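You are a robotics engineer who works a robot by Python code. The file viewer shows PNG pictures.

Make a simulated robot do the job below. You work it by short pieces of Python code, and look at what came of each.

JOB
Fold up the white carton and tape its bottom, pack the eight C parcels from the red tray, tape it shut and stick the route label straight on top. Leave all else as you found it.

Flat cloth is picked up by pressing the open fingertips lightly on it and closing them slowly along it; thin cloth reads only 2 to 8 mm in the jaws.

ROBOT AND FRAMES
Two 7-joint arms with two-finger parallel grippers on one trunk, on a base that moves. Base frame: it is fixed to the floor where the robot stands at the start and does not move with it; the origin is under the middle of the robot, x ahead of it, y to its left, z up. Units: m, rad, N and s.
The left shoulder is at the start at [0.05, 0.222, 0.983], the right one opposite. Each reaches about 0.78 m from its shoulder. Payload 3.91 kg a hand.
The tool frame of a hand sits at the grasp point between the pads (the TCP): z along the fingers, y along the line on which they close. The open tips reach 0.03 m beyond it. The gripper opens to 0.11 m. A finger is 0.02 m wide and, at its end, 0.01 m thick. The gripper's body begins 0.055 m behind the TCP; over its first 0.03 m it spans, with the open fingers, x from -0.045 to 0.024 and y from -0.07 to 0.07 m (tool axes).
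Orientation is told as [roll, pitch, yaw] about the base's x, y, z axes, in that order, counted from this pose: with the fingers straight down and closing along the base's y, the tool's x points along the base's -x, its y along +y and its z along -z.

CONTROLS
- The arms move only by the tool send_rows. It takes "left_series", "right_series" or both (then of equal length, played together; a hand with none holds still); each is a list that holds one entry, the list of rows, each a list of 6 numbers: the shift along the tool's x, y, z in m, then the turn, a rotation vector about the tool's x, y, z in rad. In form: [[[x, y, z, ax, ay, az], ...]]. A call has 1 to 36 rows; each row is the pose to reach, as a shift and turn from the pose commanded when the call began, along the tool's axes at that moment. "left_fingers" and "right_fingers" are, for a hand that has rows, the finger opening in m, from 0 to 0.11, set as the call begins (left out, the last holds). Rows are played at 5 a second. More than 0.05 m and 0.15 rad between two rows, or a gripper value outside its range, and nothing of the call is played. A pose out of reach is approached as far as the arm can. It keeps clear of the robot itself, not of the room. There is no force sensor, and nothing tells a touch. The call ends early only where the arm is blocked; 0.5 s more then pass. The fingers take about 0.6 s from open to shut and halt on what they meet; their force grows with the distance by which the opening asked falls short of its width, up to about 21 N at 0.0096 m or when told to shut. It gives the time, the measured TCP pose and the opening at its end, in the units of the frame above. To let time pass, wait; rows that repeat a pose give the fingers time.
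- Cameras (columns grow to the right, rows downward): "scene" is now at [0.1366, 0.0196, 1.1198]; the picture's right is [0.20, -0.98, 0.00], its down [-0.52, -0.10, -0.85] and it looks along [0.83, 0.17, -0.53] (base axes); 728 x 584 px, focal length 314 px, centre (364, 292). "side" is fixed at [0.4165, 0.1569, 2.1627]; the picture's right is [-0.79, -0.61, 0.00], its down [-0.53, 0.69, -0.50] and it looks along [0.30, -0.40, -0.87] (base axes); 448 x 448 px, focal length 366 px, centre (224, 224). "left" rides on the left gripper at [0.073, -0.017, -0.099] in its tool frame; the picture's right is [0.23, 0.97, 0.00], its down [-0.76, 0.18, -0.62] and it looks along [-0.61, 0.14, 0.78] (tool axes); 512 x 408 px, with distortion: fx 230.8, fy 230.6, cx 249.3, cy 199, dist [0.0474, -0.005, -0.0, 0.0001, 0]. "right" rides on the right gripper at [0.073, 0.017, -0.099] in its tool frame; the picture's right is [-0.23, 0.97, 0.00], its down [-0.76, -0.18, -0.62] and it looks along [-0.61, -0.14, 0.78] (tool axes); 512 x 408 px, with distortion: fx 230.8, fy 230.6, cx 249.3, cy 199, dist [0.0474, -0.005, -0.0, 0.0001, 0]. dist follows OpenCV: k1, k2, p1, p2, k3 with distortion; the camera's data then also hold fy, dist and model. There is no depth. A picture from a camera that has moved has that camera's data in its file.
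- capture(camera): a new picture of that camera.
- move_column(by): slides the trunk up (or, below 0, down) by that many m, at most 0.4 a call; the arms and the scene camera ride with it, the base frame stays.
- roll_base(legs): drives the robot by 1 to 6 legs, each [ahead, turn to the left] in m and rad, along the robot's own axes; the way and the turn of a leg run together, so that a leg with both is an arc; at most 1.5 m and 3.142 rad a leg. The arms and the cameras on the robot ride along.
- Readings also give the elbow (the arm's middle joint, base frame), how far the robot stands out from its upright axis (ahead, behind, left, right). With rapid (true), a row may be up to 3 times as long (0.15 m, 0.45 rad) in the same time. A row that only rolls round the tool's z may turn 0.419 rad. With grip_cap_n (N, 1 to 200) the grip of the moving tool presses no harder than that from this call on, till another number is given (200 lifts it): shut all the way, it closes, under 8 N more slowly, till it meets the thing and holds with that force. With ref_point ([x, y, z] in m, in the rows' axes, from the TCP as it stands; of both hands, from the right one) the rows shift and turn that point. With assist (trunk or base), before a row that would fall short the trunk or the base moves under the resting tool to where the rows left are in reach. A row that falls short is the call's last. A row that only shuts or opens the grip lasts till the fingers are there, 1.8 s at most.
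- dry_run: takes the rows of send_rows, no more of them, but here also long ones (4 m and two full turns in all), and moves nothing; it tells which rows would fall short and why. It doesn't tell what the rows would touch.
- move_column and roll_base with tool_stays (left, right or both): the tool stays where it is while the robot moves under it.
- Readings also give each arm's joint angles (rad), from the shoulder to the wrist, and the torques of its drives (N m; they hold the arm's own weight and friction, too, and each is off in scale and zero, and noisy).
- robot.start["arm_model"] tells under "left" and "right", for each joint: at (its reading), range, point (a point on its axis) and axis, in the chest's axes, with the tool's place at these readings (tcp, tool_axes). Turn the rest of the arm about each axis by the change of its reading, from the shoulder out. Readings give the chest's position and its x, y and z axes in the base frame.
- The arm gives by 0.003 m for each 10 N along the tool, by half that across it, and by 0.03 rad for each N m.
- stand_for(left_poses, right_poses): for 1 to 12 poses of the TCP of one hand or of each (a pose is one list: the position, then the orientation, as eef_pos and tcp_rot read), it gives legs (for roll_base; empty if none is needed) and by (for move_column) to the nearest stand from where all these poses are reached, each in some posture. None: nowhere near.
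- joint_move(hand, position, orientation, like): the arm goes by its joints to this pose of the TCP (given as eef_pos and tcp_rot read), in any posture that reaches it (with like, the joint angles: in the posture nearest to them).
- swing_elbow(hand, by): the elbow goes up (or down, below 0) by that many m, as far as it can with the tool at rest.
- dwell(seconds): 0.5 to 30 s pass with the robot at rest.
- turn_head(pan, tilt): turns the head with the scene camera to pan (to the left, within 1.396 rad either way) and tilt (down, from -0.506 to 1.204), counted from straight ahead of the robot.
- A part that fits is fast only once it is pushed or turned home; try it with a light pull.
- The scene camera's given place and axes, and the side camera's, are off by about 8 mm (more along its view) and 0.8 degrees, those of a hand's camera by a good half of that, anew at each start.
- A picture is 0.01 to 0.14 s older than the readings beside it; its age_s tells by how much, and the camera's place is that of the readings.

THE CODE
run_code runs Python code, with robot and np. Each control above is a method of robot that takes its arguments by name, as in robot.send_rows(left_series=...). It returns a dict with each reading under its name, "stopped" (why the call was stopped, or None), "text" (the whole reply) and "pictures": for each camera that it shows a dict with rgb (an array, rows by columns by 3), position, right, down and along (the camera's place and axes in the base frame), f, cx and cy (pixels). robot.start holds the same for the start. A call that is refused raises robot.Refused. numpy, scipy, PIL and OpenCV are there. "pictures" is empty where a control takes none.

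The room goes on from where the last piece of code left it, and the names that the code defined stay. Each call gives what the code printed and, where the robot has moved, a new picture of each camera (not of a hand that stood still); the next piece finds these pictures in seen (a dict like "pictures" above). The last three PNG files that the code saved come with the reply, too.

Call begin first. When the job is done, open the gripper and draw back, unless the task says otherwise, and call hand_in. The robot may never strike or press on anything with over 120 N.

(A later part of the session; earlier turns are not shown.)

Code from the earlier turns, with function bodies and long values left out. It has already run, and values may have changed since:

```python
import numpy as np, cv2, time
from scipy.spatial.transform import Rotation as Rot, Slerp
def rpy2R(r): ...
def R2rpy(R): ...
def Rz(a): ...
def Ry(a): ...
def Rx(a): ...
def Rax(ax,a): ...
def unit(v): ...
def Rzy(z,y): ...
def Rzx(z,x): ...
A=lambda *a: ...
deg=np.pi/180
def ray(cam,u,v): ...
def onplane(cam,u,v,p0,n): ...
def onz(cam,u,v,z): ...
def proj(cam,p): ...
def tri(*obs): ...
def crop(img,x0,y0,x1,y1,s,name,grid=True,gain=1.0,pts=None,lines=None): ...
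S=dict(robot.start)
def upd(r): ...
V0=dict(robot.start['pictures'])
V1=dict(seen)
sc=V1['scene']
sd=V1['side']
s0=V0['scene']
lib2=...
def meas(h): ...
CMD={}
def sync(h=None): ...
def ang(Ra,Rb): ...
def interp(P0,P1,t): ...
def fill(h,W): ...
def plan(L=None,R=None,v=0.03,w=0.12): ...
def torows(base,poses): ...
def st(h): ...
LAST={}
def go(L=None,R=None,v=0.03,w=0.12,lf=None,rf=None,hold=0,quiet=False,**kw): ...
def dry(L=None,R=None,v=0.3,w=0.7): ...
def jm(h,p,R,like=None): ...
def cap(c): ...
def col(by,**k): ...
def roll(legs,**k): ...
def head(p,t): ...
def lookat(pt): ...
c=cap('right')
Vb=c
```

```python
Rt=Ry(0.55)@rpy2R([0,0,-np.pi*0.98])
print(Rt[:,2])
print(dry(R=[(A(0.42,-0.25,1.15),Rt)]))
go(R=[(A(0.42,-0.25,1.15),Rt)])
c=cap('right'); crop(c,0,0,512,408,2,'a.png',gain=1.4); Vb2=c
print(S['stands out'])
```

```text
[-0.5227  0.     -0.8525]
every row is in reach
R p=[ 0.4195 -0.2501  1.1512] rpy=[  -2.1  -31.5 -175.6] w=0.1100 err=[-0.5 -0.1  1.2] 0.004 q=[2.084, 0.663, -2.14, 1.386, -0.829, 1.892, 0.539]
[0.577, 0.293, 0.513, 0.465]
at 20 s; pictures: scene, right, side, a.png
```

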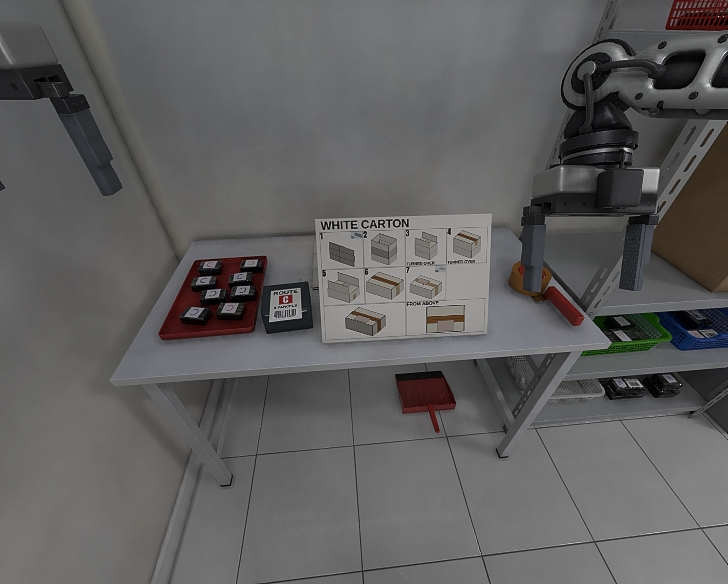

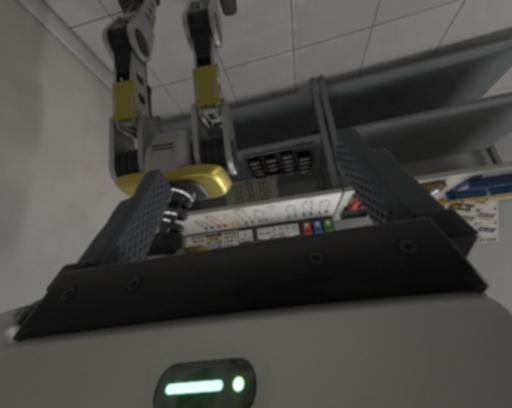

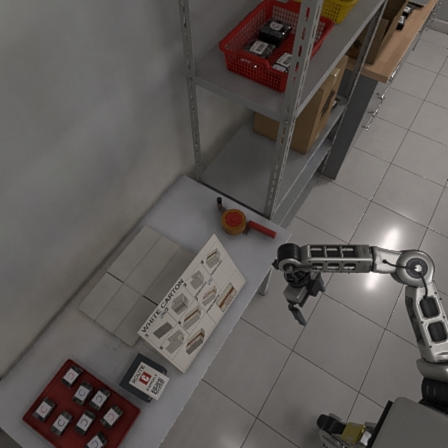

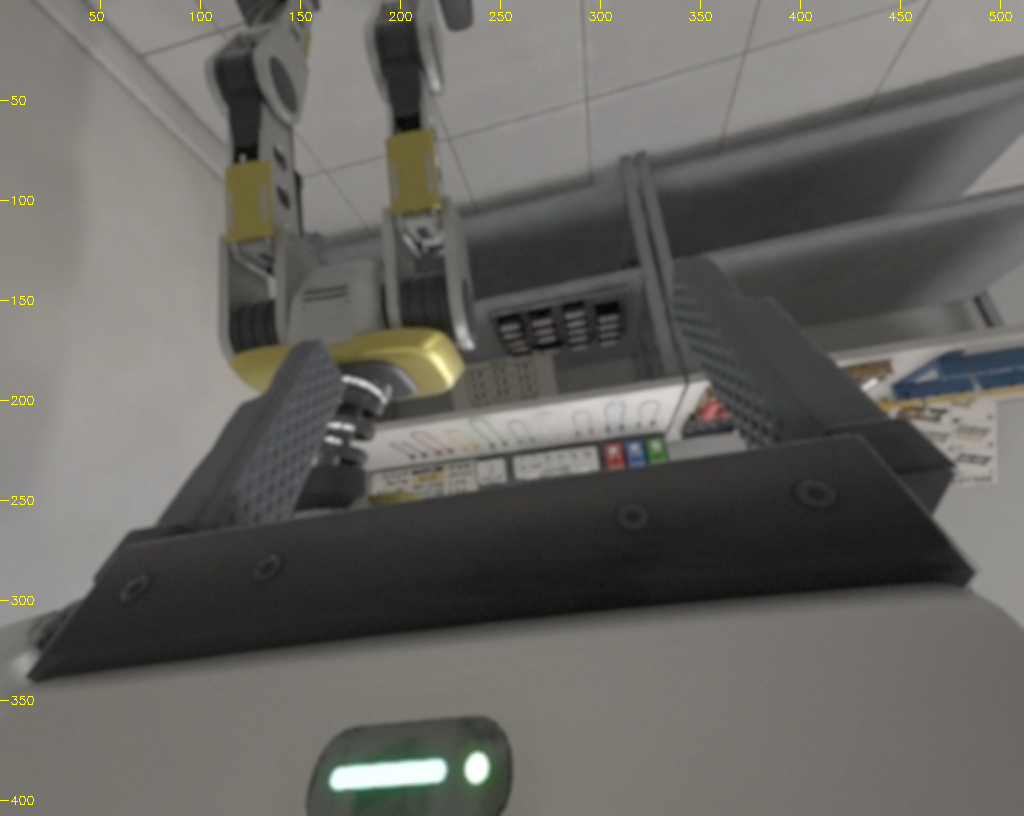

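```python
go(R=[(A(0.45,-0.22,1.26),rpy2R([0,0,-np.pi*0.98])),(A(0.45,-0.22,1.26),rpy2R([0,0,-np.pi/2])),(A(0.45,-0.25,1.26),rpy2R([0,0,0]))])
r=roll([[0,0.086],[0.33,0]]); print(r['text'])
head(0,0.85)
```

```text
R p=[ 0.4498 -0.2502  1.2619] rpy=[ 0.1 -0.2  0.1] w=0.1100 err=[-0.2 -0.2  1.9] 0.005 q=[2.157, 0.799, -1.7, 1.506, -1.176, 1.883, -2.4]
base [0.3219, 0.0282, 0.087] [0.497, 0.293, 0.512, 0.487]
time_s: 30.2
left_eef_pos: [0.7389, 0.3807, 1.2545]
left_tcp_rot: [0.001, 0.001, 0.089]
left_width: 0.1097
left_joint angles: [2.026, 0.937, -1.517, 1.489, -1.319, 2.007, -2.527]
left_joint torques: [11.53, -3.43, 5.1, -2.02, 0.0, 0.18, -0.08]
left_elbow: [0.5055, 0.4953, 1.3193]
right_eef_pos: [0.7921, -0.1836, 1.2603]
right_tcp_rot: [0.001, -0.004, 0.088]
right_width: 0.11
right_joint angles: [2.155, 0.798, -1.7, 1.506, -1.176, 1.881, -2.398]
right_joint torques: [11.27, -2.28, 4.98, -2.39, 0.02, 0.09, -0.01]
right_elbow: [0.5946, -0.3692, 1.354]
trunk travel left (down, up): [-0.475, 0.007]
robot x, y, heading: [0.3219, 0.0282, 0.087]
stands out: [0.497, 0.293, 0.512, 0.487]
chest position: [0.3233, 0.0273, 1.2334]
chest axes: [[0.9963, 0.086, -0.0005], [-0.086, 0.9963, 0.0], [0.0005, 0.0, 1.0]]
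head pan, tilt: [0.0, 0.7]
at 31 s; pictures: scene, right, left, side
```

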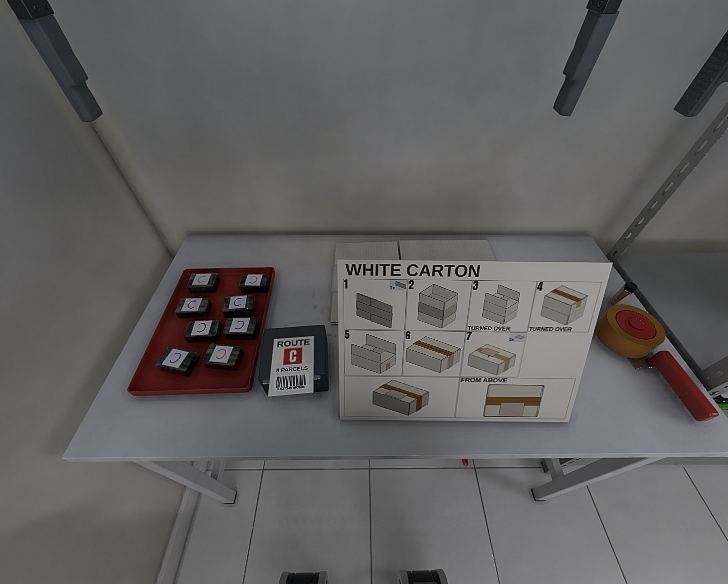

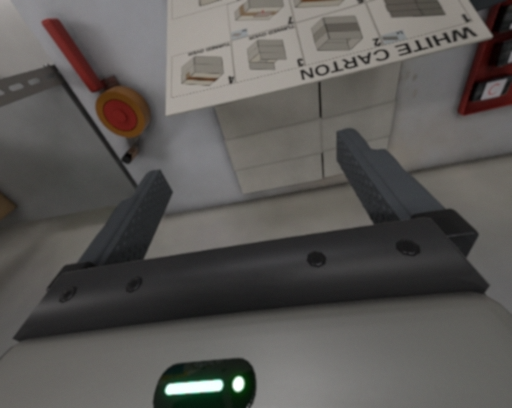

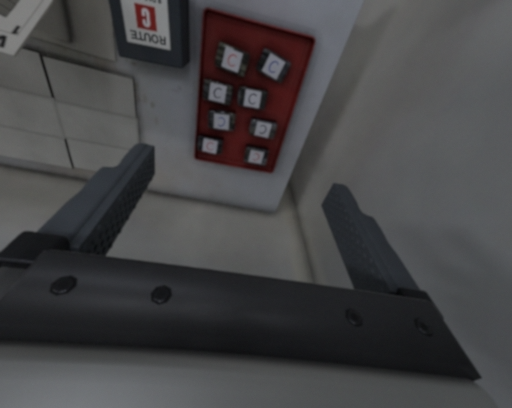

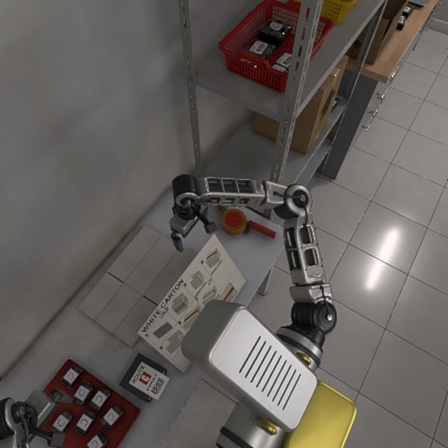

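```python
TH=0.0873; QW=Rz(-TH)
def W(cam):
    if cam.get('inW'): return cam
    c=dict(cam)
    for k in ('position','right','down','along'): c[k]=QW@np.array(cam[k])
    c['inW']=True; return c
def meas(h): return QW@np.array(S[h+'_eef_pos']), QW@rpy2R(S[h+'_tcp_rot'])
def st(h):
    p,R=meas(h); e=p-CMD[h][0]
    return '%s p=%s z=%s y=%s w=%.4f err=%s %.3f q=%s el=%s'%(h[0].upper(),p,np.round(R[:,2],2),np.round(R[:,1],2),S[h+'_width'],np.round(e*1000,1),ang(R,CMD[h][1]),np.round(S[h+'_joint angles'],2),np.round(QW@np.array(S[h+'_elbow']),2))
def jm(h,p,R,like=None):
    a=dict(hand=h,position=[float(x) for x in QW.T@np.array(p)],orientation=[float(x) for x in R2rpy(QW.T@R)])
    if like is not None: a['like']=[float(x) for x in like]
    r=upd(robot.joint_move(**a)); CMD[h]=(np.array(p,float),R); print(st(h))
    if np.linalg.norm(meas(h)[0]-CMD[h][0])>0.01: print(r['text'][:400]); sync(h)
    return r
def cap(c):
    r=robot.capture(camera=c); d=W(r['pictures'][c])
    if c in ('left','right'): d['tool']=meas(c)
    d['name']=c
    return d
def chest(): return QW@np.array(S['chest position']), QW@np.array(S['chest axes']).T
def lookat(pt):
    c,Rc=chest(); d=Rc.T@(np.array(pt)-c)-[0.1,0,0.14]
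    return head(np.clip(np.arctan2(d[1],d[0]),-1.39,1.39),np.clip(np.arctan2(-d[2],np.hypot(d[0],d[1])),-0.5,1.2))
sync(); print(st('left')); print(st('right')); print(chest())
V2={k:cap(k) for k in ('scene','left','right','side')}
sc=V2['scene']
for n,(u,v) in dict(FL=(62,459),FR=(727,455),BL=(187,235),BR=(592,235)).items(): print(n,onz(sc,u,v,0.75))
crop(sc,325,230,625,430,5,'a.png',gain=1.3)
crop(V2['left'],0,0,330,230,4,'b.png',gain=1.5)
crop(V2['right'],20,0,500,230,3,'c.png',gain=1.3)
```

```text
L p=[0.7692 0.3149 1.2548] z=[-0.  0. -1.] y=[-0.  1.  0.] w=0.1097 err=[0. 0. 0.] 0.000 q=[ 2.03  0.94 -1.52  1.49 -1.32  2.01 -2.53] el=[0.55 0.45 1.32]
R p=[ 0.7731 -0.2521  1.2606] z=[ 0.  0. -1.] y=[-0.  1.  0.] w=0.1100 err=[0. 0. 0.] 0.000 q=[ 2.15  0.8  -1.7   1.51 -1.18  1.88 -2.4 ] el=[ 0.56 -0.42  1.35]
(array([ 0.3244, -0.001 ,  1.2334]), array([[ 1.    ,  0.0012,  0.    ],
       [-0.0012,  1.    ,  0.    ],
       [ 0.    ,  0.    ,  1.    ]]))
FL [0.5895 0.5155 0.75  ]
FR [ 0.595  -0.6264  0.75  ]
BL [1.1947 0.5258 0.75  ]
BR [ 1.1939 -0.6803  0.75  ]
at 31 s; pictures: a.png, b.png, c.png
```

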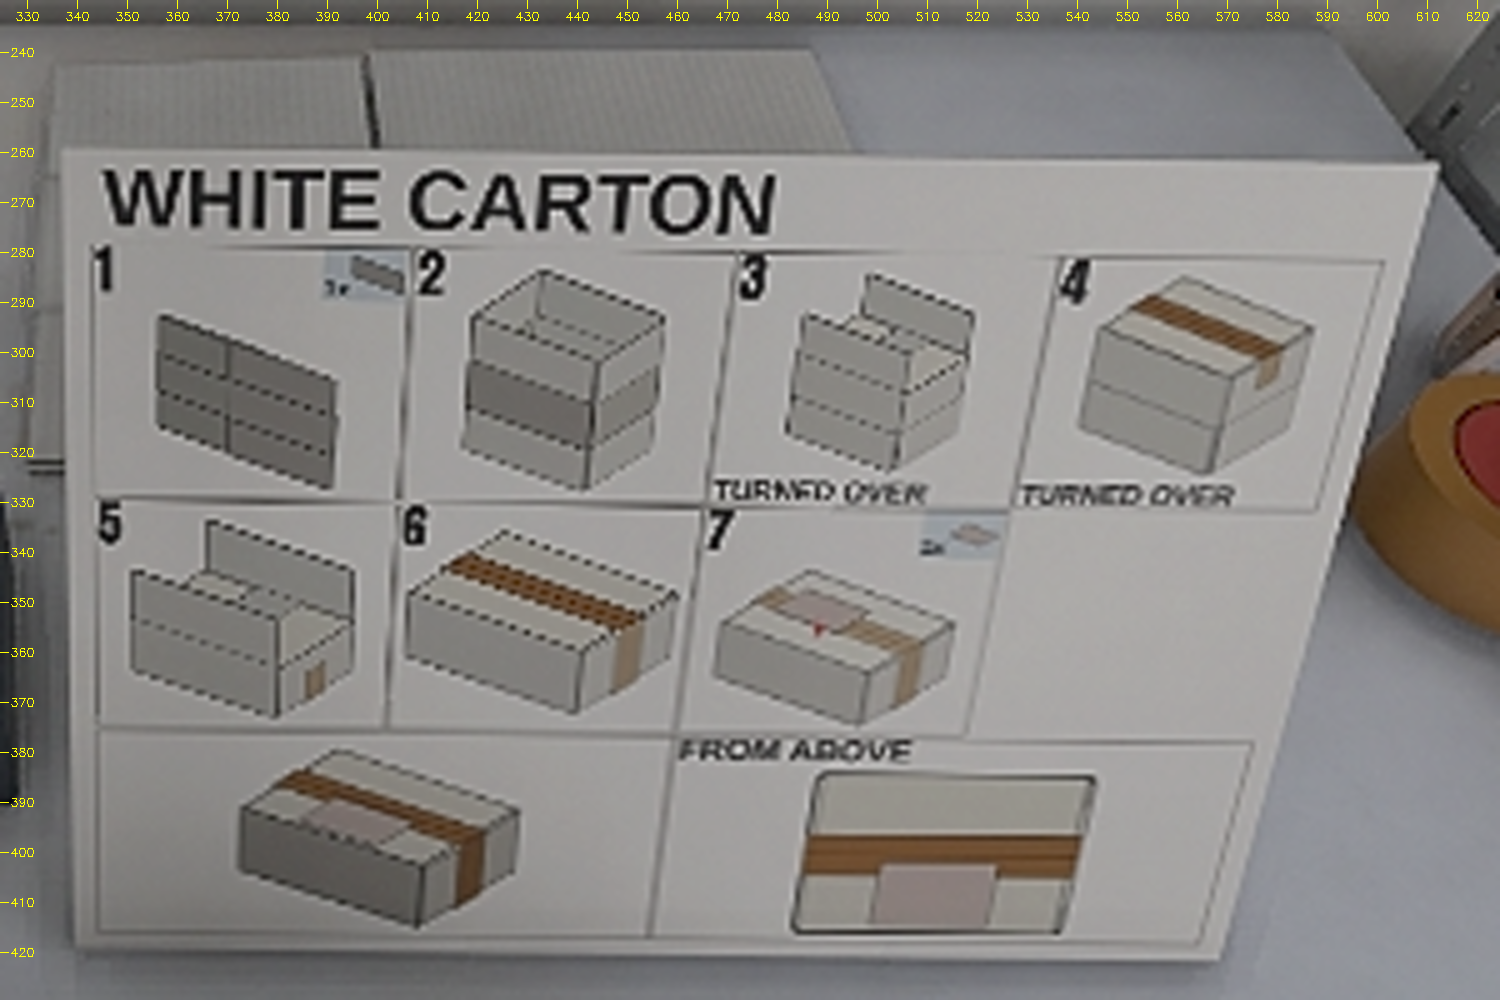

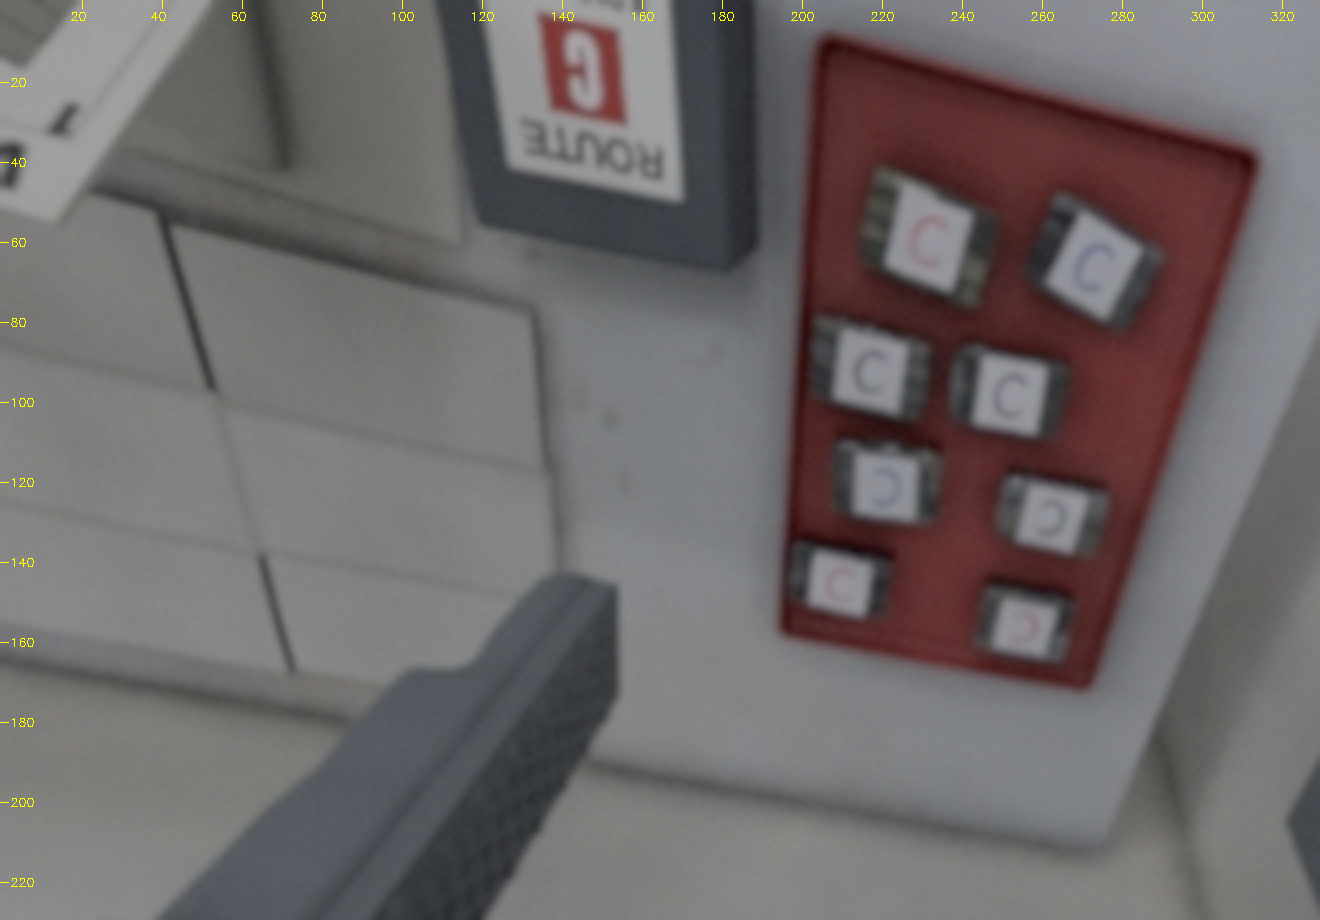

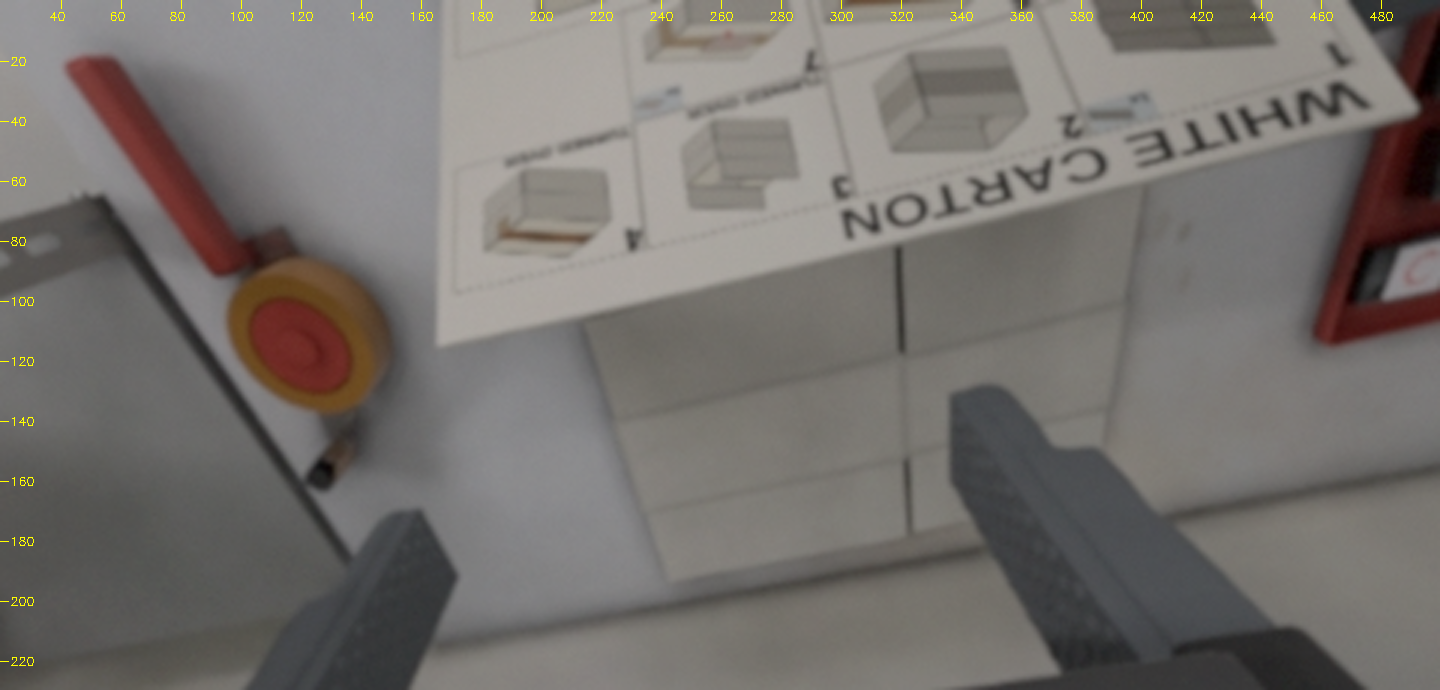

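```python
lib3=r'''
AM=robot.start['arm_model']
def fk(h,q,ch=None,full=False):
    m=AM[h]; c,Rc=ch if ch is not None else chest()
    Rr=np.eye(3); t=np.zeros(3); pts=[]; axs=[]
    for i in range(7):
        p=np.array(m['point'][i]); a=unit(m['axis'][i])
        pts.append(c+Rc@(Rr@p+t)); axs.append(Rc@Rr@a)
        Q=Rot.from_rotvec(a*(q[i]-m['at'][i])).as_matrix()
        t=t+Rr@(p-Q@p); Rr=Rr@Q
    p=c+Rc@(Rr@np.array(m['tcp'])+t); R=Rc@Rr@np.array(m['tool_axes']).T
    return (p,R,np.array(pts),np.array(axs)) if full else (p,R)
def jac(h,q,ch=None):
    p,R,pts,axs=fk(h,q,ch,True)
    return p,R,np.vstack([np.cross(axs,p-pts).T,axs.T]),pts
def ik(h,p,R,q0,ch=None,it=100,margin=0.03):
    rg=np.array(AM[h]['range']); q=np.array(q0,float)
    for i in range(it):
        pc,Rc_,J,pts=jac(h,q,ch)
        e=np.r_[p-pc,0.3*Rot.from_matrix(R@Rc_.T).as_rotvec()]; J=J.copy(); J[3:]*=0.3
        if np.linalg.norm(e)<3e-4: return q,True
        free=np.ones(7,bool)
        for _ in range(3):
            Jf=J*free; dq=Jf.T@np.linalg.solve(Jf@Jf.T+1e-4*np.eye(6),e)
            lim=((q<=rg[:,0]+margin+1e-6)&(dq<0))|((q>=rg[:,1]-margin-1e-6)&(dq>0))
            if not lim.any(): break
            free&=~lim
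        n=np.abs(dq).max()
        if n>0.3: dq*=0.3/n
        q=np.clip(q+dq,rg[:,0]+margin,rg[:,1]-margin)
    return q,False
def iks(h,p,R,ch=None,n=20,seed=0):
    rg=np.array(AM[h]['range']); rs=np.random.RandomState(seed); out=[]
    for i in range(n):
        q,ok=ik(h,p,R,rg[:,0]+(rg[:,1]-rg[:,0])*(0.15+0.7*rs.rand(7)),ch,60)
        if ok: out.append(q)
    return out
def camtool(h):
    s=-1 if h=='left' else 1
    return A(0.073,0.017*s,-0.099)
def viewpose(h,target,direction,dist,xdir):
    # point the clear part of the hand camera (about 18 deg off tool z) at target
    d=unit(direction); Rv=Rzx(d,xdir); R=Rv@Ry(18*deg)
    return np.array(target)-d*dist-R@camtool(h), R
'''
open('lib3.py','w').write(lib3); exec(lib3)
for h in ('left','right'):
    p,R=fk(h,S[h+'_joint angles']); print(p,meas(h)[0],ang(R,meas(h)[1]))
lc=V2['left']; rc=V2['right']
for n,(u,v) in dict(nearL=(133,77),nearslot=(40,53),slot1=(53,97),slot2=(65,138),farslot=(72,168),foot=(115,60)).items(): print(n,onz(lc,u,v,0.757))
for n,(u,v) in dict(farR=(242,193),farslot=(323,178),slot2=(321,153),slot1=(320,117),r1=(226,140),r2=(236,170),l1=(394,100),l2=(388,137)).items(): print(n,onz(rc,u,v,0.757))
for n,(u,v) in dict(farL=(335,243),farR=(487,239),farslot=(397.5,241),nearL=(330,322)).items(): print(n,onz(sc,u,v,0.757))
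print(tri((sc,337,259.5),(rc,493,37),(lc,14,54)),tri((sc,612,262),(rc,165,115)))
print(onz(sc,340,418.5,0.76),onz(sc,568,421.5,0.76))
PL=viewpose('left',A(0.88,-0.02,0.80),A(0.0,-0.65,-0.75),0.42,A(0,1,0)); print(PL)
print(dry(L=PL))
PR=viewpose('right',A(0.80,-0.58,0.78),A(0.0,-0.15,-1),0.33,A(-1,0,0)); print(PR)
print(dry(R=PR))
```

```text
[0.7697 0.3152 1.255 ] [0.7692 0.3149 1.2548] 0.003764461785669178
[ 0.7733 -0.2525  1.2598] [ 0.7731 -0.2521  1.2606] 0.002977910127826155
nearL [0.8714 0.0664 0.757 ]
nearslot [ 0.8726 -0.1182  0.757 ]
slot1 [ 0.9627 -0.1188  0.757 ]
slot2 [ 1.0681 -0.119   0.757 ]
farslot [ 1.164  -0.1234  0.757 ]
foot [0.8464 0.0318 0.757 ]
farR [ 1.1379 -0.3616  0.757 ]
farslot [ 1.139  -0.1029  0.757 ]
slot2 [ 1.0505 -0.1059  0.757 ]
slot1 [ 0.9457 -0.105   0.757 ]
r1 [ 0.9498 -0.3593  0.757 ]
r2 [ 1.049  -0.3577  0.757 ]
l1 [0.9471 0.0703 0.757 ]
l2 [1.0444 0.0703 0.757 ]
farL [1.1494 0.0819 0.757 ]
farR [ 1.167  -0.3585  0.757 ]
farslot [ 1.1581 -0.0979  0.757 ]
nearL [0.8715 0.0766 0.757 ]
(array([0.7986, 0.0376, 1.0185]), array([0.002 , 0.0053, 0.0052])) (array([ 0.7878, -0.3749,  1.0206]), array([0.0059, 0.0059]))
[0.6538 0.0428 0.76  ] [ 0.6481 -0.3702  0.76  ]
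(array([0.897 , 0.1493, 1.0546]), array([[ 0.    ,  1.    ,  0.    ],
       [ 0.9211,  0.    , -0.3894],
       [-0.3894,  0.    , -0.9211]]))
left hand would fall short: row 2, 3 (row 2: joint 7 at its end (1 is at the shoulder); short by 0.087 m and 0.489 rad; another posture of the arm reaches the last pose; with assist the robot looks for a place from which the rows are in reach)
(array([ 0.8388, -0.5652,  0.9934]), array([[-0.9511,  0.    , -0.309 ],
       [ 0.0458,  0.9889, -0.1411],
       [ 0.3056, -0.1483, -0.9405]]))
right hand would fall short: row 2 (row 2: joint 7 at its end (1 is at the shoulder); short by 0.148 m and 0.122 rad; no clear posture reaches the last pose from here; it does with the base 0.1 m ahead and 0.0 to the left; it does with the tool turned by [0.052, -0.524, 0.07] rad about the base axes; with assist the robot looks for a place from which the rows are in reach)
at 31 s; pictures: scene, side
```

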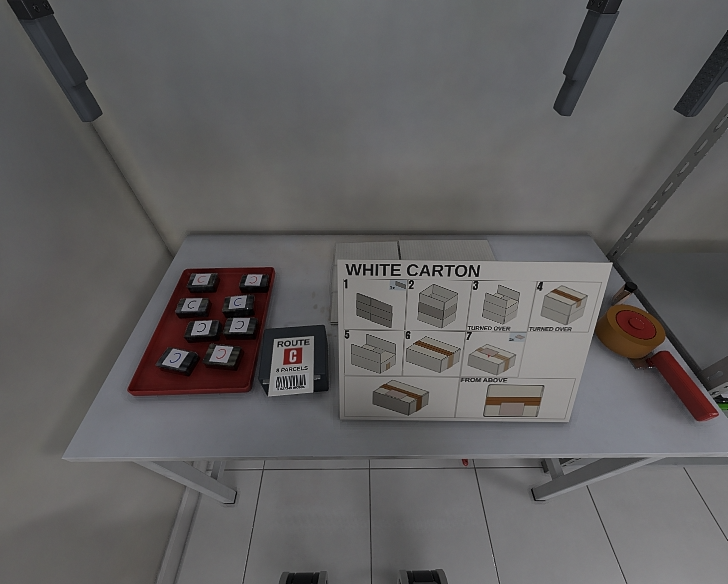

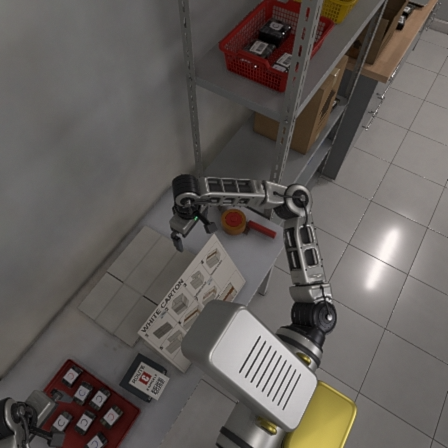

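```python
for tgt,d,dist,xd in [(A(0.82,0.0,0.82),A(0.0,-0.75,-0.65),0.40,A(1,0.3,0)),(A(0.80,0.0,0.82),A(-0.1,-0.75,-0.65),0.40,A(1,0.6,0)),(A(0.85,0.0,0.82),A(0.0,-0.75,-0.65),0.40,A(-1,0,0))]:
    PL=viewpose('left',tgt,d,dist,xd); print(PL[0],PL[1][:,2],PL[1][:,0]); print(dry(L=PL))
for tgt,d,dist,xd in [(A(0.82,-0.58,0.78),A(0.5,-0.4,-1),0.36,A(-1,0.5,0)),(A(0.82,-0.58,0.78),A(0.4,-0.3,-1),0.38,A(0,1,0))]:
    PR=viewpose('right',tgt,d,dist,xd); print(PR[0],PR[1][:,2]); print(dry(R=PR))
```

```text
[0.7852 0.1982 1.0238] [ 0.3032 -0.6797 -0.6679] [0.9332 0.3536 0.0638]
left hand would fall short: row 2, 3, 4, 5 (row 2: joint 7 at its end (1 is at the shoulder); short by 0.038 m and 0.419 rad; another posture of the arm reaches the last pose; with assist the robot looks for a place from which the rows are in reach)
[0.7992 0.1952 1.0296] [ 0.1887 -0.6593 -0.7278] [ 0.9053  0.404  -0.1312]
left hand would fall short: row 2, 3, 4 (row 2: joint 7 at its end (1 is at the shoulder); short by 0.064 m and 0.681 rad; another posture of the arm reaches the last pose; with assist the robot looks for a place from which the rows are in reach)
[0.8888 0.2252 0.9927] [-0.309  -0.7187 -0.6229] [-0.9511  0.2335  0.2024]
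left hand would fall short: row 2 (row 2: joint 7 at its end (1 is at the shoulder); short by 0.062 m and 0.192 rad; no clear posture reaches the last pose from here; it does with the base 0.1 m ahead and 0.0 to the left; it does with the tool turned by [0.384, -0.297, 0.209] rad about the base axes; with assist the robot looks for a place from which the rows are in reach)
[ 0.7408 -0.5254  1.0074] [ 0.1559 -0.2223 -0.9624]
every row is in reach
[ 0.7061 -0.5468  1.0189] [ 0.3711  0.0425 -0.9276]
every row is in reach
at 31 s; pictures: scene, side
```

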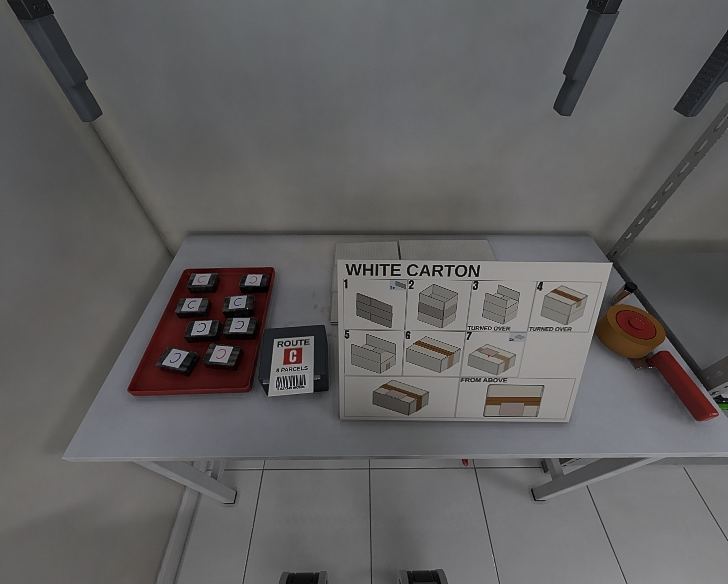

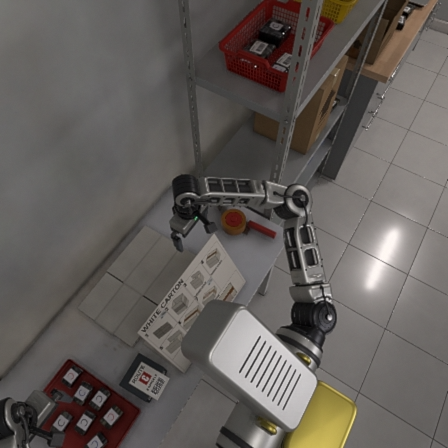

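```python
PL=viewpose('left',A(0.82,0.0,0.82),A(0.0,-0.75,-0.65),0.40,A(1,0.3,0))
WL=[(A(0.77,0.3,1.22),rpy2R([0,0,np.pi/2])),(A(0.77,0.3,1.2),rpy2R([0,0,np.pi*0.98])),PL]
print(dry(L=WL))
PR=viewpose('right',A(0.82,-0.58,0.78),A(0.5,-0.4,-1),0.36,A(-1,0.5,0))
WR=[(A(0.72,-0.5,1.15),rpy2R([0,0,0])),PR]
print(dry(R=WR))
go(L=WL); go(R=WR)
V3={k:cap(k) for k in ('scene','left','right','side')}
crop(V3['left'],0,0,512,300,2.8,'a.png',gain=1.5)
crop(V3['right'],60,0,460,260,3.5,'b.png',gain=1.5)
```

```text
left hand would fall short: row 7, 8 (row 7: joint 7 at its end (1 is at the shoulder); short by 0.037 m and 2.217 rad; another posture of the arm reaches the last pose; with assist the robot looks for a place from which the rows are in reach)
every row is in reach
L p=[0.7851 0.1992 1.0257] z=[ 0.31 -0.68 -0.66] y=[ 0.19 -0.64  0.74] w=0.1097 err=[-0.1  1.   1.9] 0.006 q=[ 1.7   1.18 -2.01  1.88 -0.96  0.56  0.59] el=[0.51 0.49 1.25]
R p=[ 0.7394 -0.5241  1.0072] z=[ 0.16 -0.22 -0.96] y=[ 0.44  0.89 -0.13] w=0.1100 err=[-1.3  1.4 -0.2] 0.004 q=[ 1.47  1.46 -1.59  1.66 -1.85  1.34 -2.46] el=[ 0.42 -0.52  1.23]
at 43 s; pictures: scene, right, left, side, a.png, b.png
```

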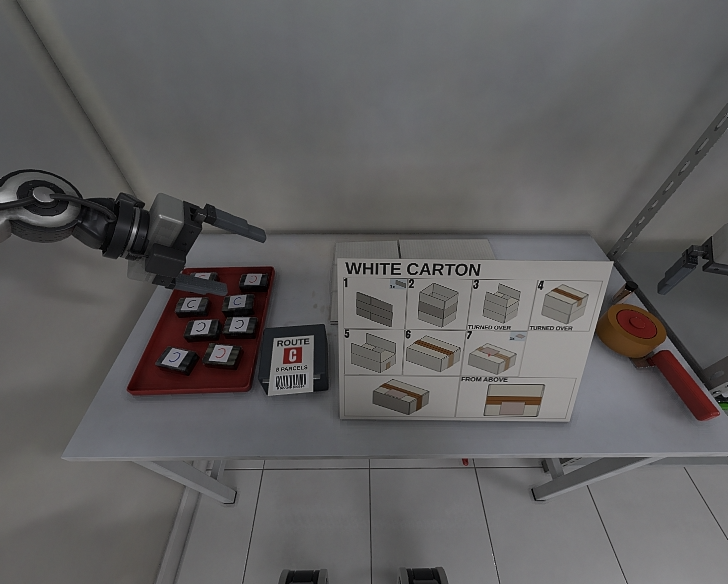

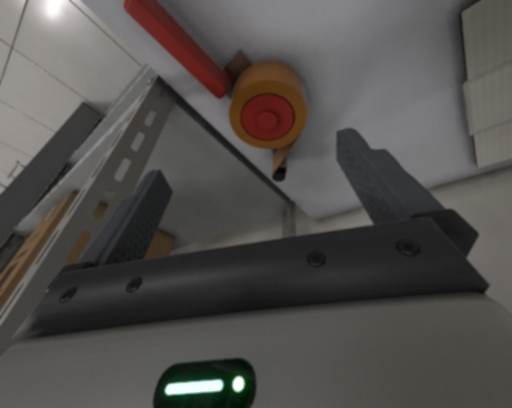

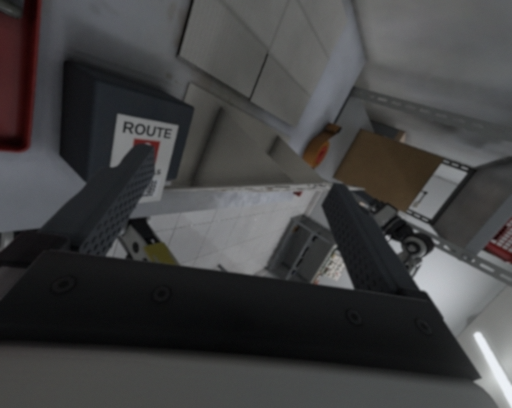

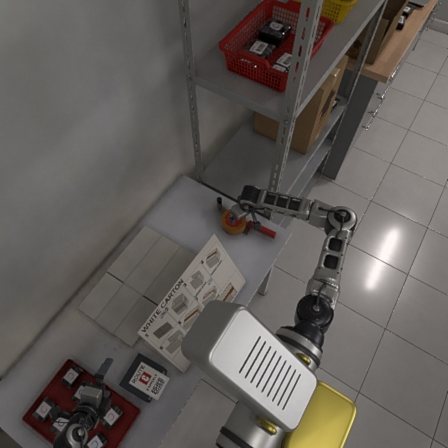

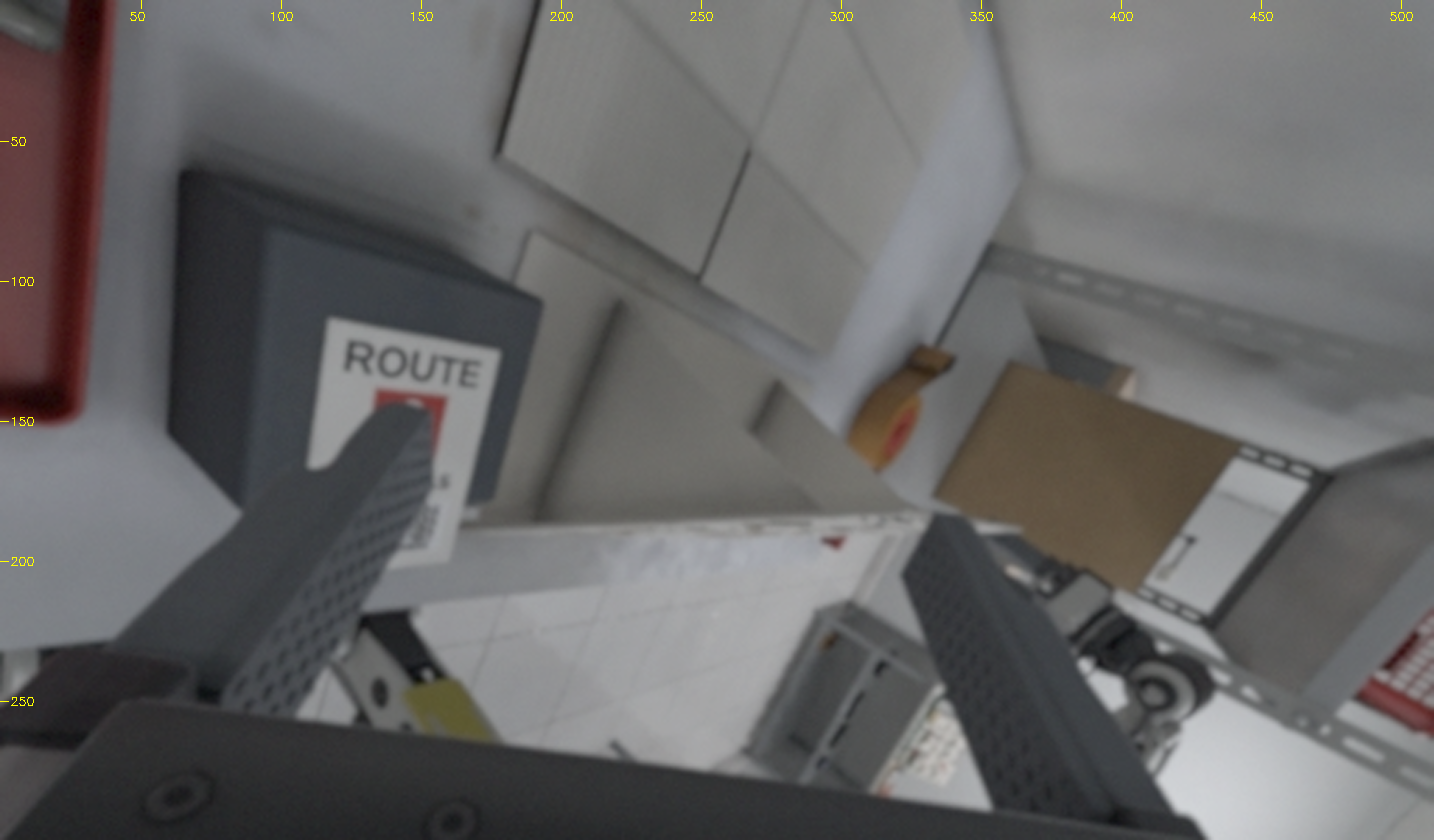

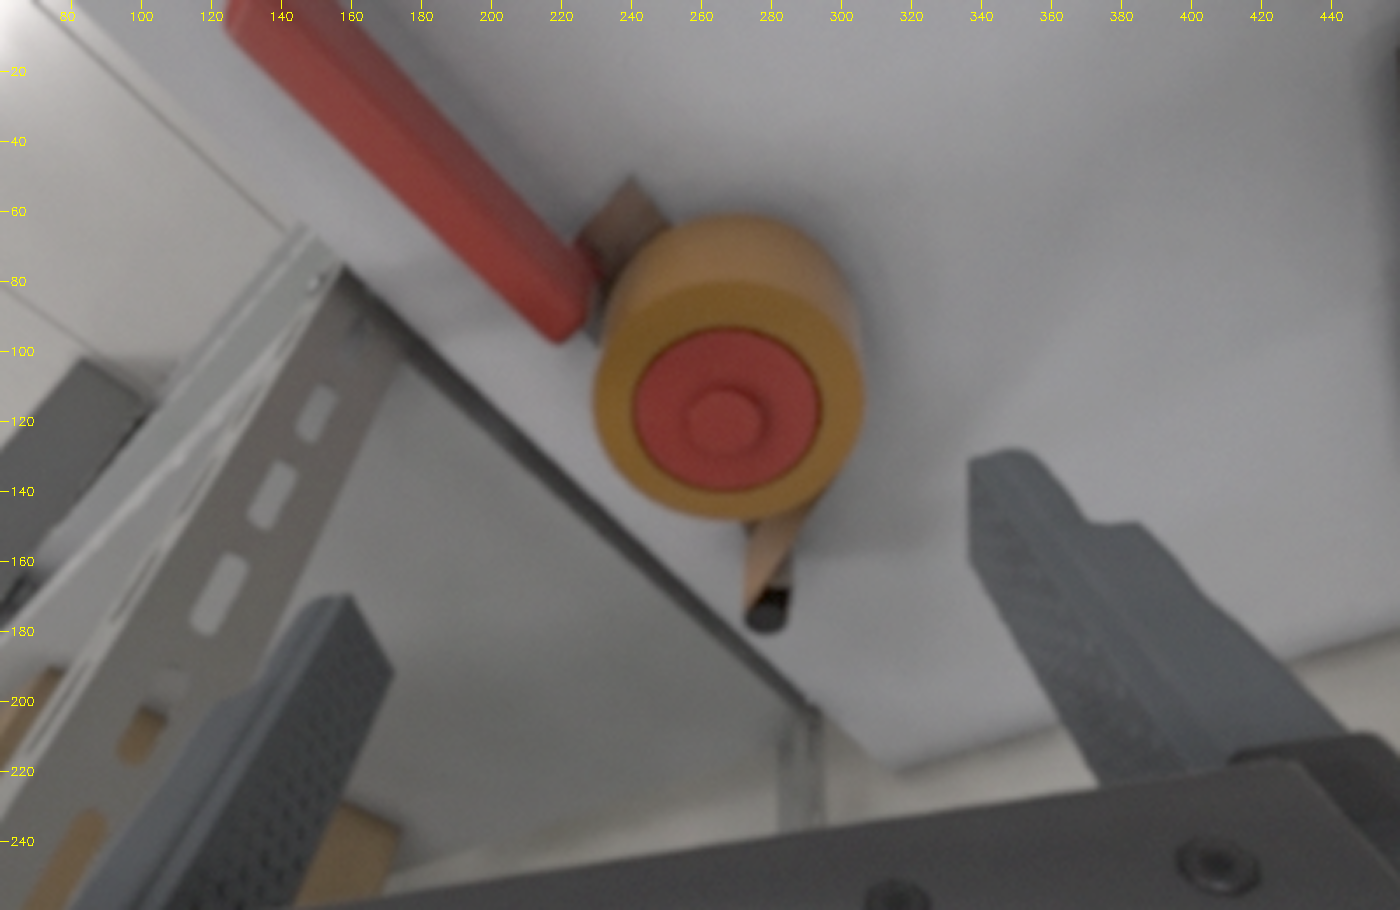

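```python
rc=V3['right']; sc=V3['scene']
print('hub',tri((rc,266.5,120),(sc,637,321),(V2['right'],121,117)))
print('roller top',tri((rc,279,175),(sc,630,287),(V2['right'],127,157)))
print('post',onz(rc,158,76,0.75),onz(rc,147,63,0.75),onz(rc,295,202,0.75))
def okdry(**k):
    t=dry(**k); 
    if 'every row' not in t: print(t)
    return 'every row' in t
GV=[]
PR=viewpose('right',A(0.85,-0.58,0.78),A(0.55,-0.45,-1),0.27,A(-1,0.5,0)); print(PR[0],PR[1][:,2])
if okdry(R=PR): go(R=PR); GV.append(cap('right')); crop(GV[-1],100,0,420,240,4,'a.png',gain=1.6)
```

```text
hub (array([ 0.8241, -0.5738,  0.8056]), array([0.009 , 0.0121, 0.0036]))
roller top (array([ 0.9279, -0.6235,  0.7983]), array([0.0065, 0.0118, 0.007 ]))
post [ 0.6964 -0.6864  0.75  ] [ 0.6774 -0.6833  0.75  ] [ 1.072  -0.6803  0.75  ]
[ 0.8039 -0.5501  0.9293] [ 0.1863 -0.259  -0.9477]
R p=[ 0.8039 -0.5497  0.9289] z=[ 0.18 -0.26 -0.95] y=[ 0.44  0.89 -0.16] w=0.1100 err=[-0.   0.4 -0.4] 0.004 q=[ 1.32  1.2  -1.64  1.25 -1.86  1.09 -2.54] el=[ 0.5  -0.49  1.2 ]
at 44 s; pictures: scene, right, side, a.png
```

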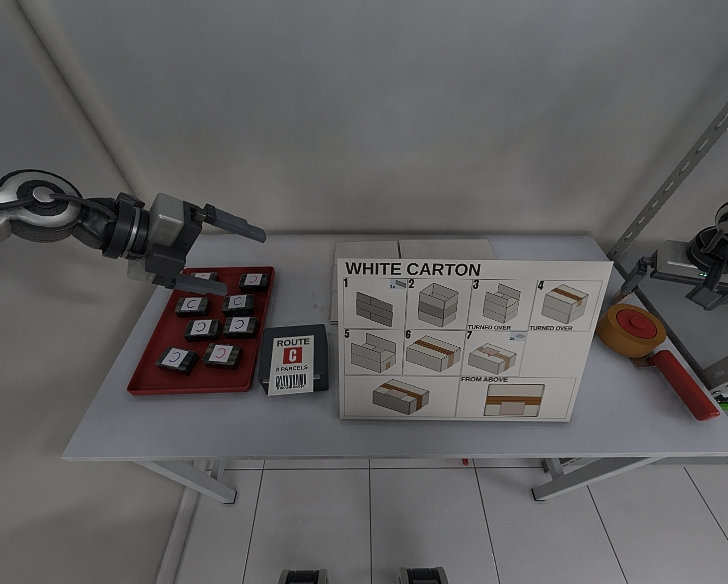

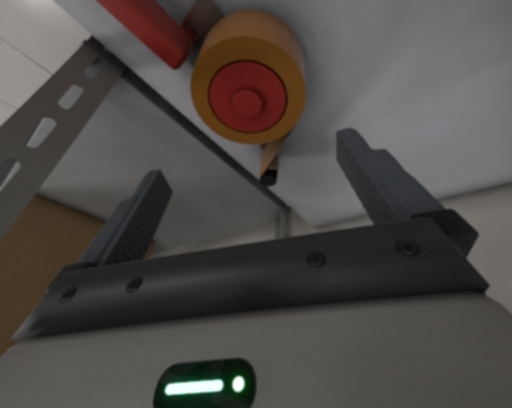

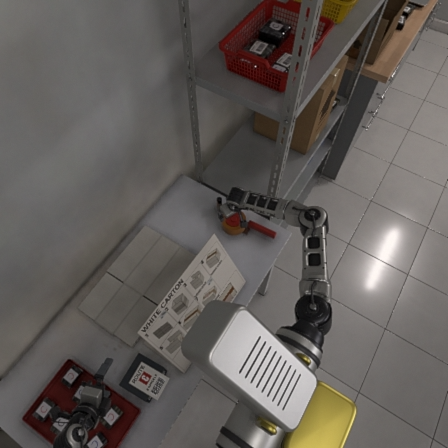

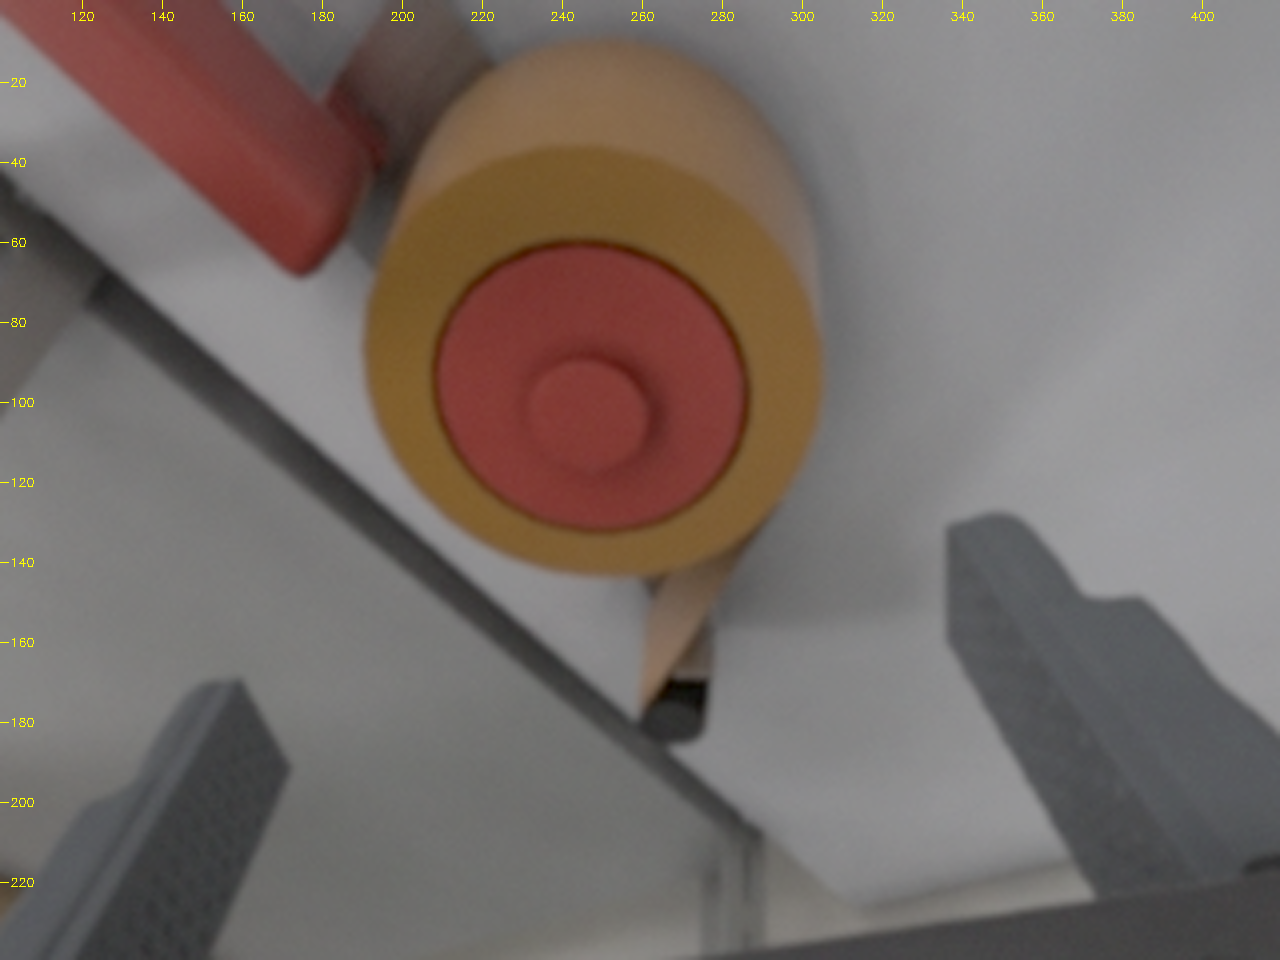

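```python
crop(Vb,160,100,300,270,6,'a.png',gain=1.6); crop(Vb2,90,0,260,260,4,'b.png',gain=1.6)
print(tri((Vb,275,235),(Vb2,229,177)),tri((Vb,178,247),(Vb2,116,181)))
print(tri((Vb,254,144),(Vb2,186,12)))
```

```text
(array([ 0.0736, -0.1624,  0.9601]), array([0.0107, 0.0107])) (array([0.0175, 0.1423, 0.9047]), array([0.0011, 0.0011]))
(array([ 0.1406, -0.1083,  0.5264]), array([0.0098, 0.0098]))
at 44 s; pictures: a.png, b.png
```

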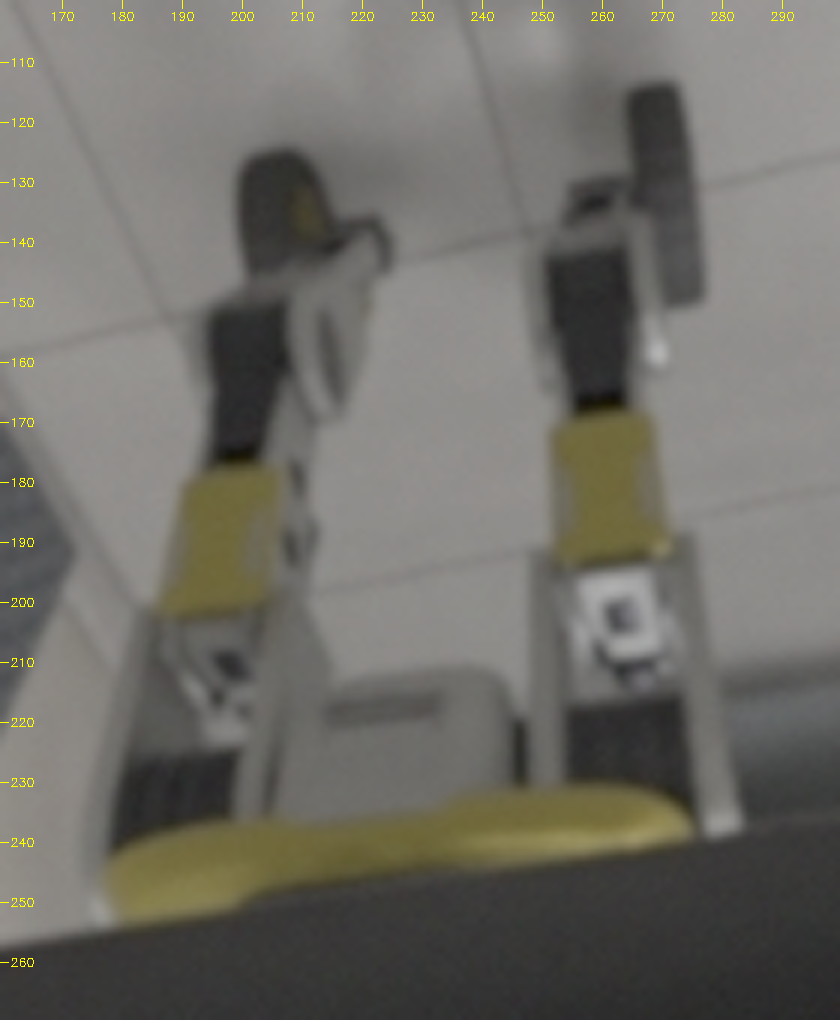

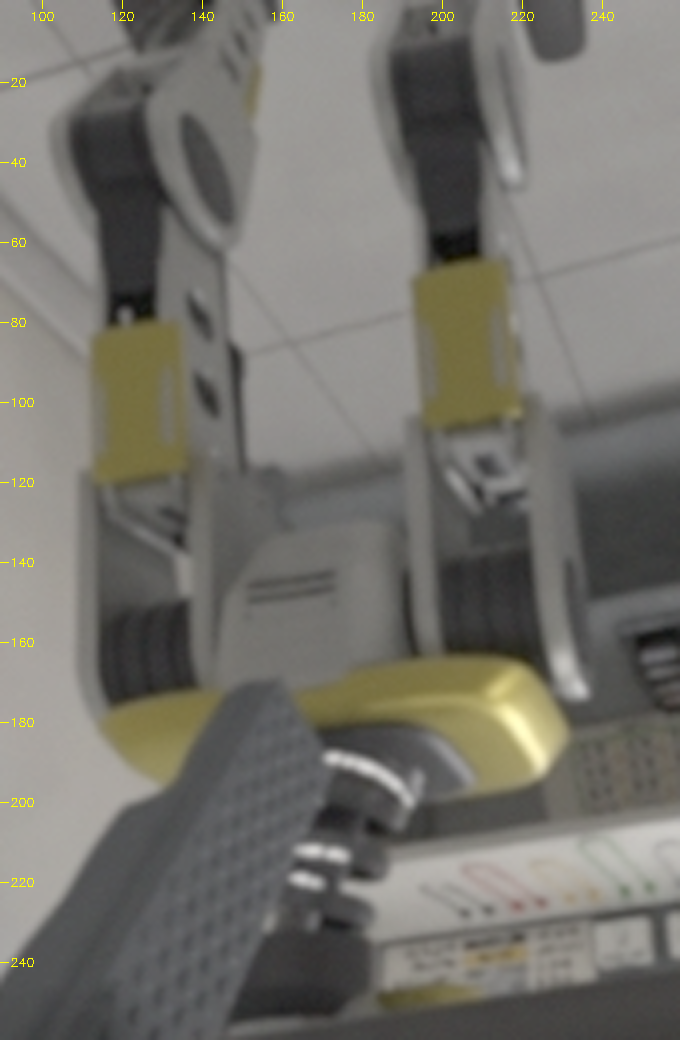

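```python
go(R=(A(0.74,-0.5,1.08),rpy2R([0,0,0])),L=(A(0.72,0.25,1.1),None))
roll([[0.075,0]]); print(chest())
WR=[(A(0.80,-0.52,1.12),rpy2R([0,0,-np.pi/2])),(A(0.82,-0.53,1.08),rpy2R([0,0,-np.pi*0.9]))]
if okdry(R=WR): go(R=WR); GV.append(cap('right')); crop(GV[-1],100,0,420,240,4,'a.png',gain=1.6)
```

```text
L p=[0.7196 0.2506 1.0995] z=[ 0.3  -0.68 -0.67] y=[ 0.19 -0.64  0.74] w=0.1097 err=[-0.4  0.6 -0.5] 0.006 q=[ 1.92  1.52 -1.95  2.09 -1.    0.87  0.67] el=[0.41 0.52 1.24]
R p=[ 0.7434 -0.5002  1.0742] z=[ 0.01 -0.01 -1.  ] y=[ 0.02  1.   -0.01] w=0.1100 err=[ 3.4 -0.2 -5.8] 0.026 q=[ 1.58  1.37 -1.48  1.48 -1.59  1.66 -3.01] el=[ 0.45 -0.51  1.24]
base [0.399, 0.0347, 0.086] [0.465, 0.293, 0.58, 0.569]
(array([ 0.4001, -0.0013,  1.2341]), array([[ 1.    ,  0.0012,  0.0007],
       [-0.0012,  1.    , -0.0001],
       [-0.0007,  0.    ,  1.    ]]))
R p=[ 0.8171 -0.5324  1.0816] z=[ 0.  0. -1.] y=[ 0.31 -0.95 -0.  ] w=0.1100 err=[-2.9 -2.4  1.6] 0.005 q=[ 1.5   1.35 -1.38  1.35 -1.61  1.69 -0.32] el=[ 0.53 -0.51  1.24]
at 54 s; pictures: scene, right, left, side, a.png
```

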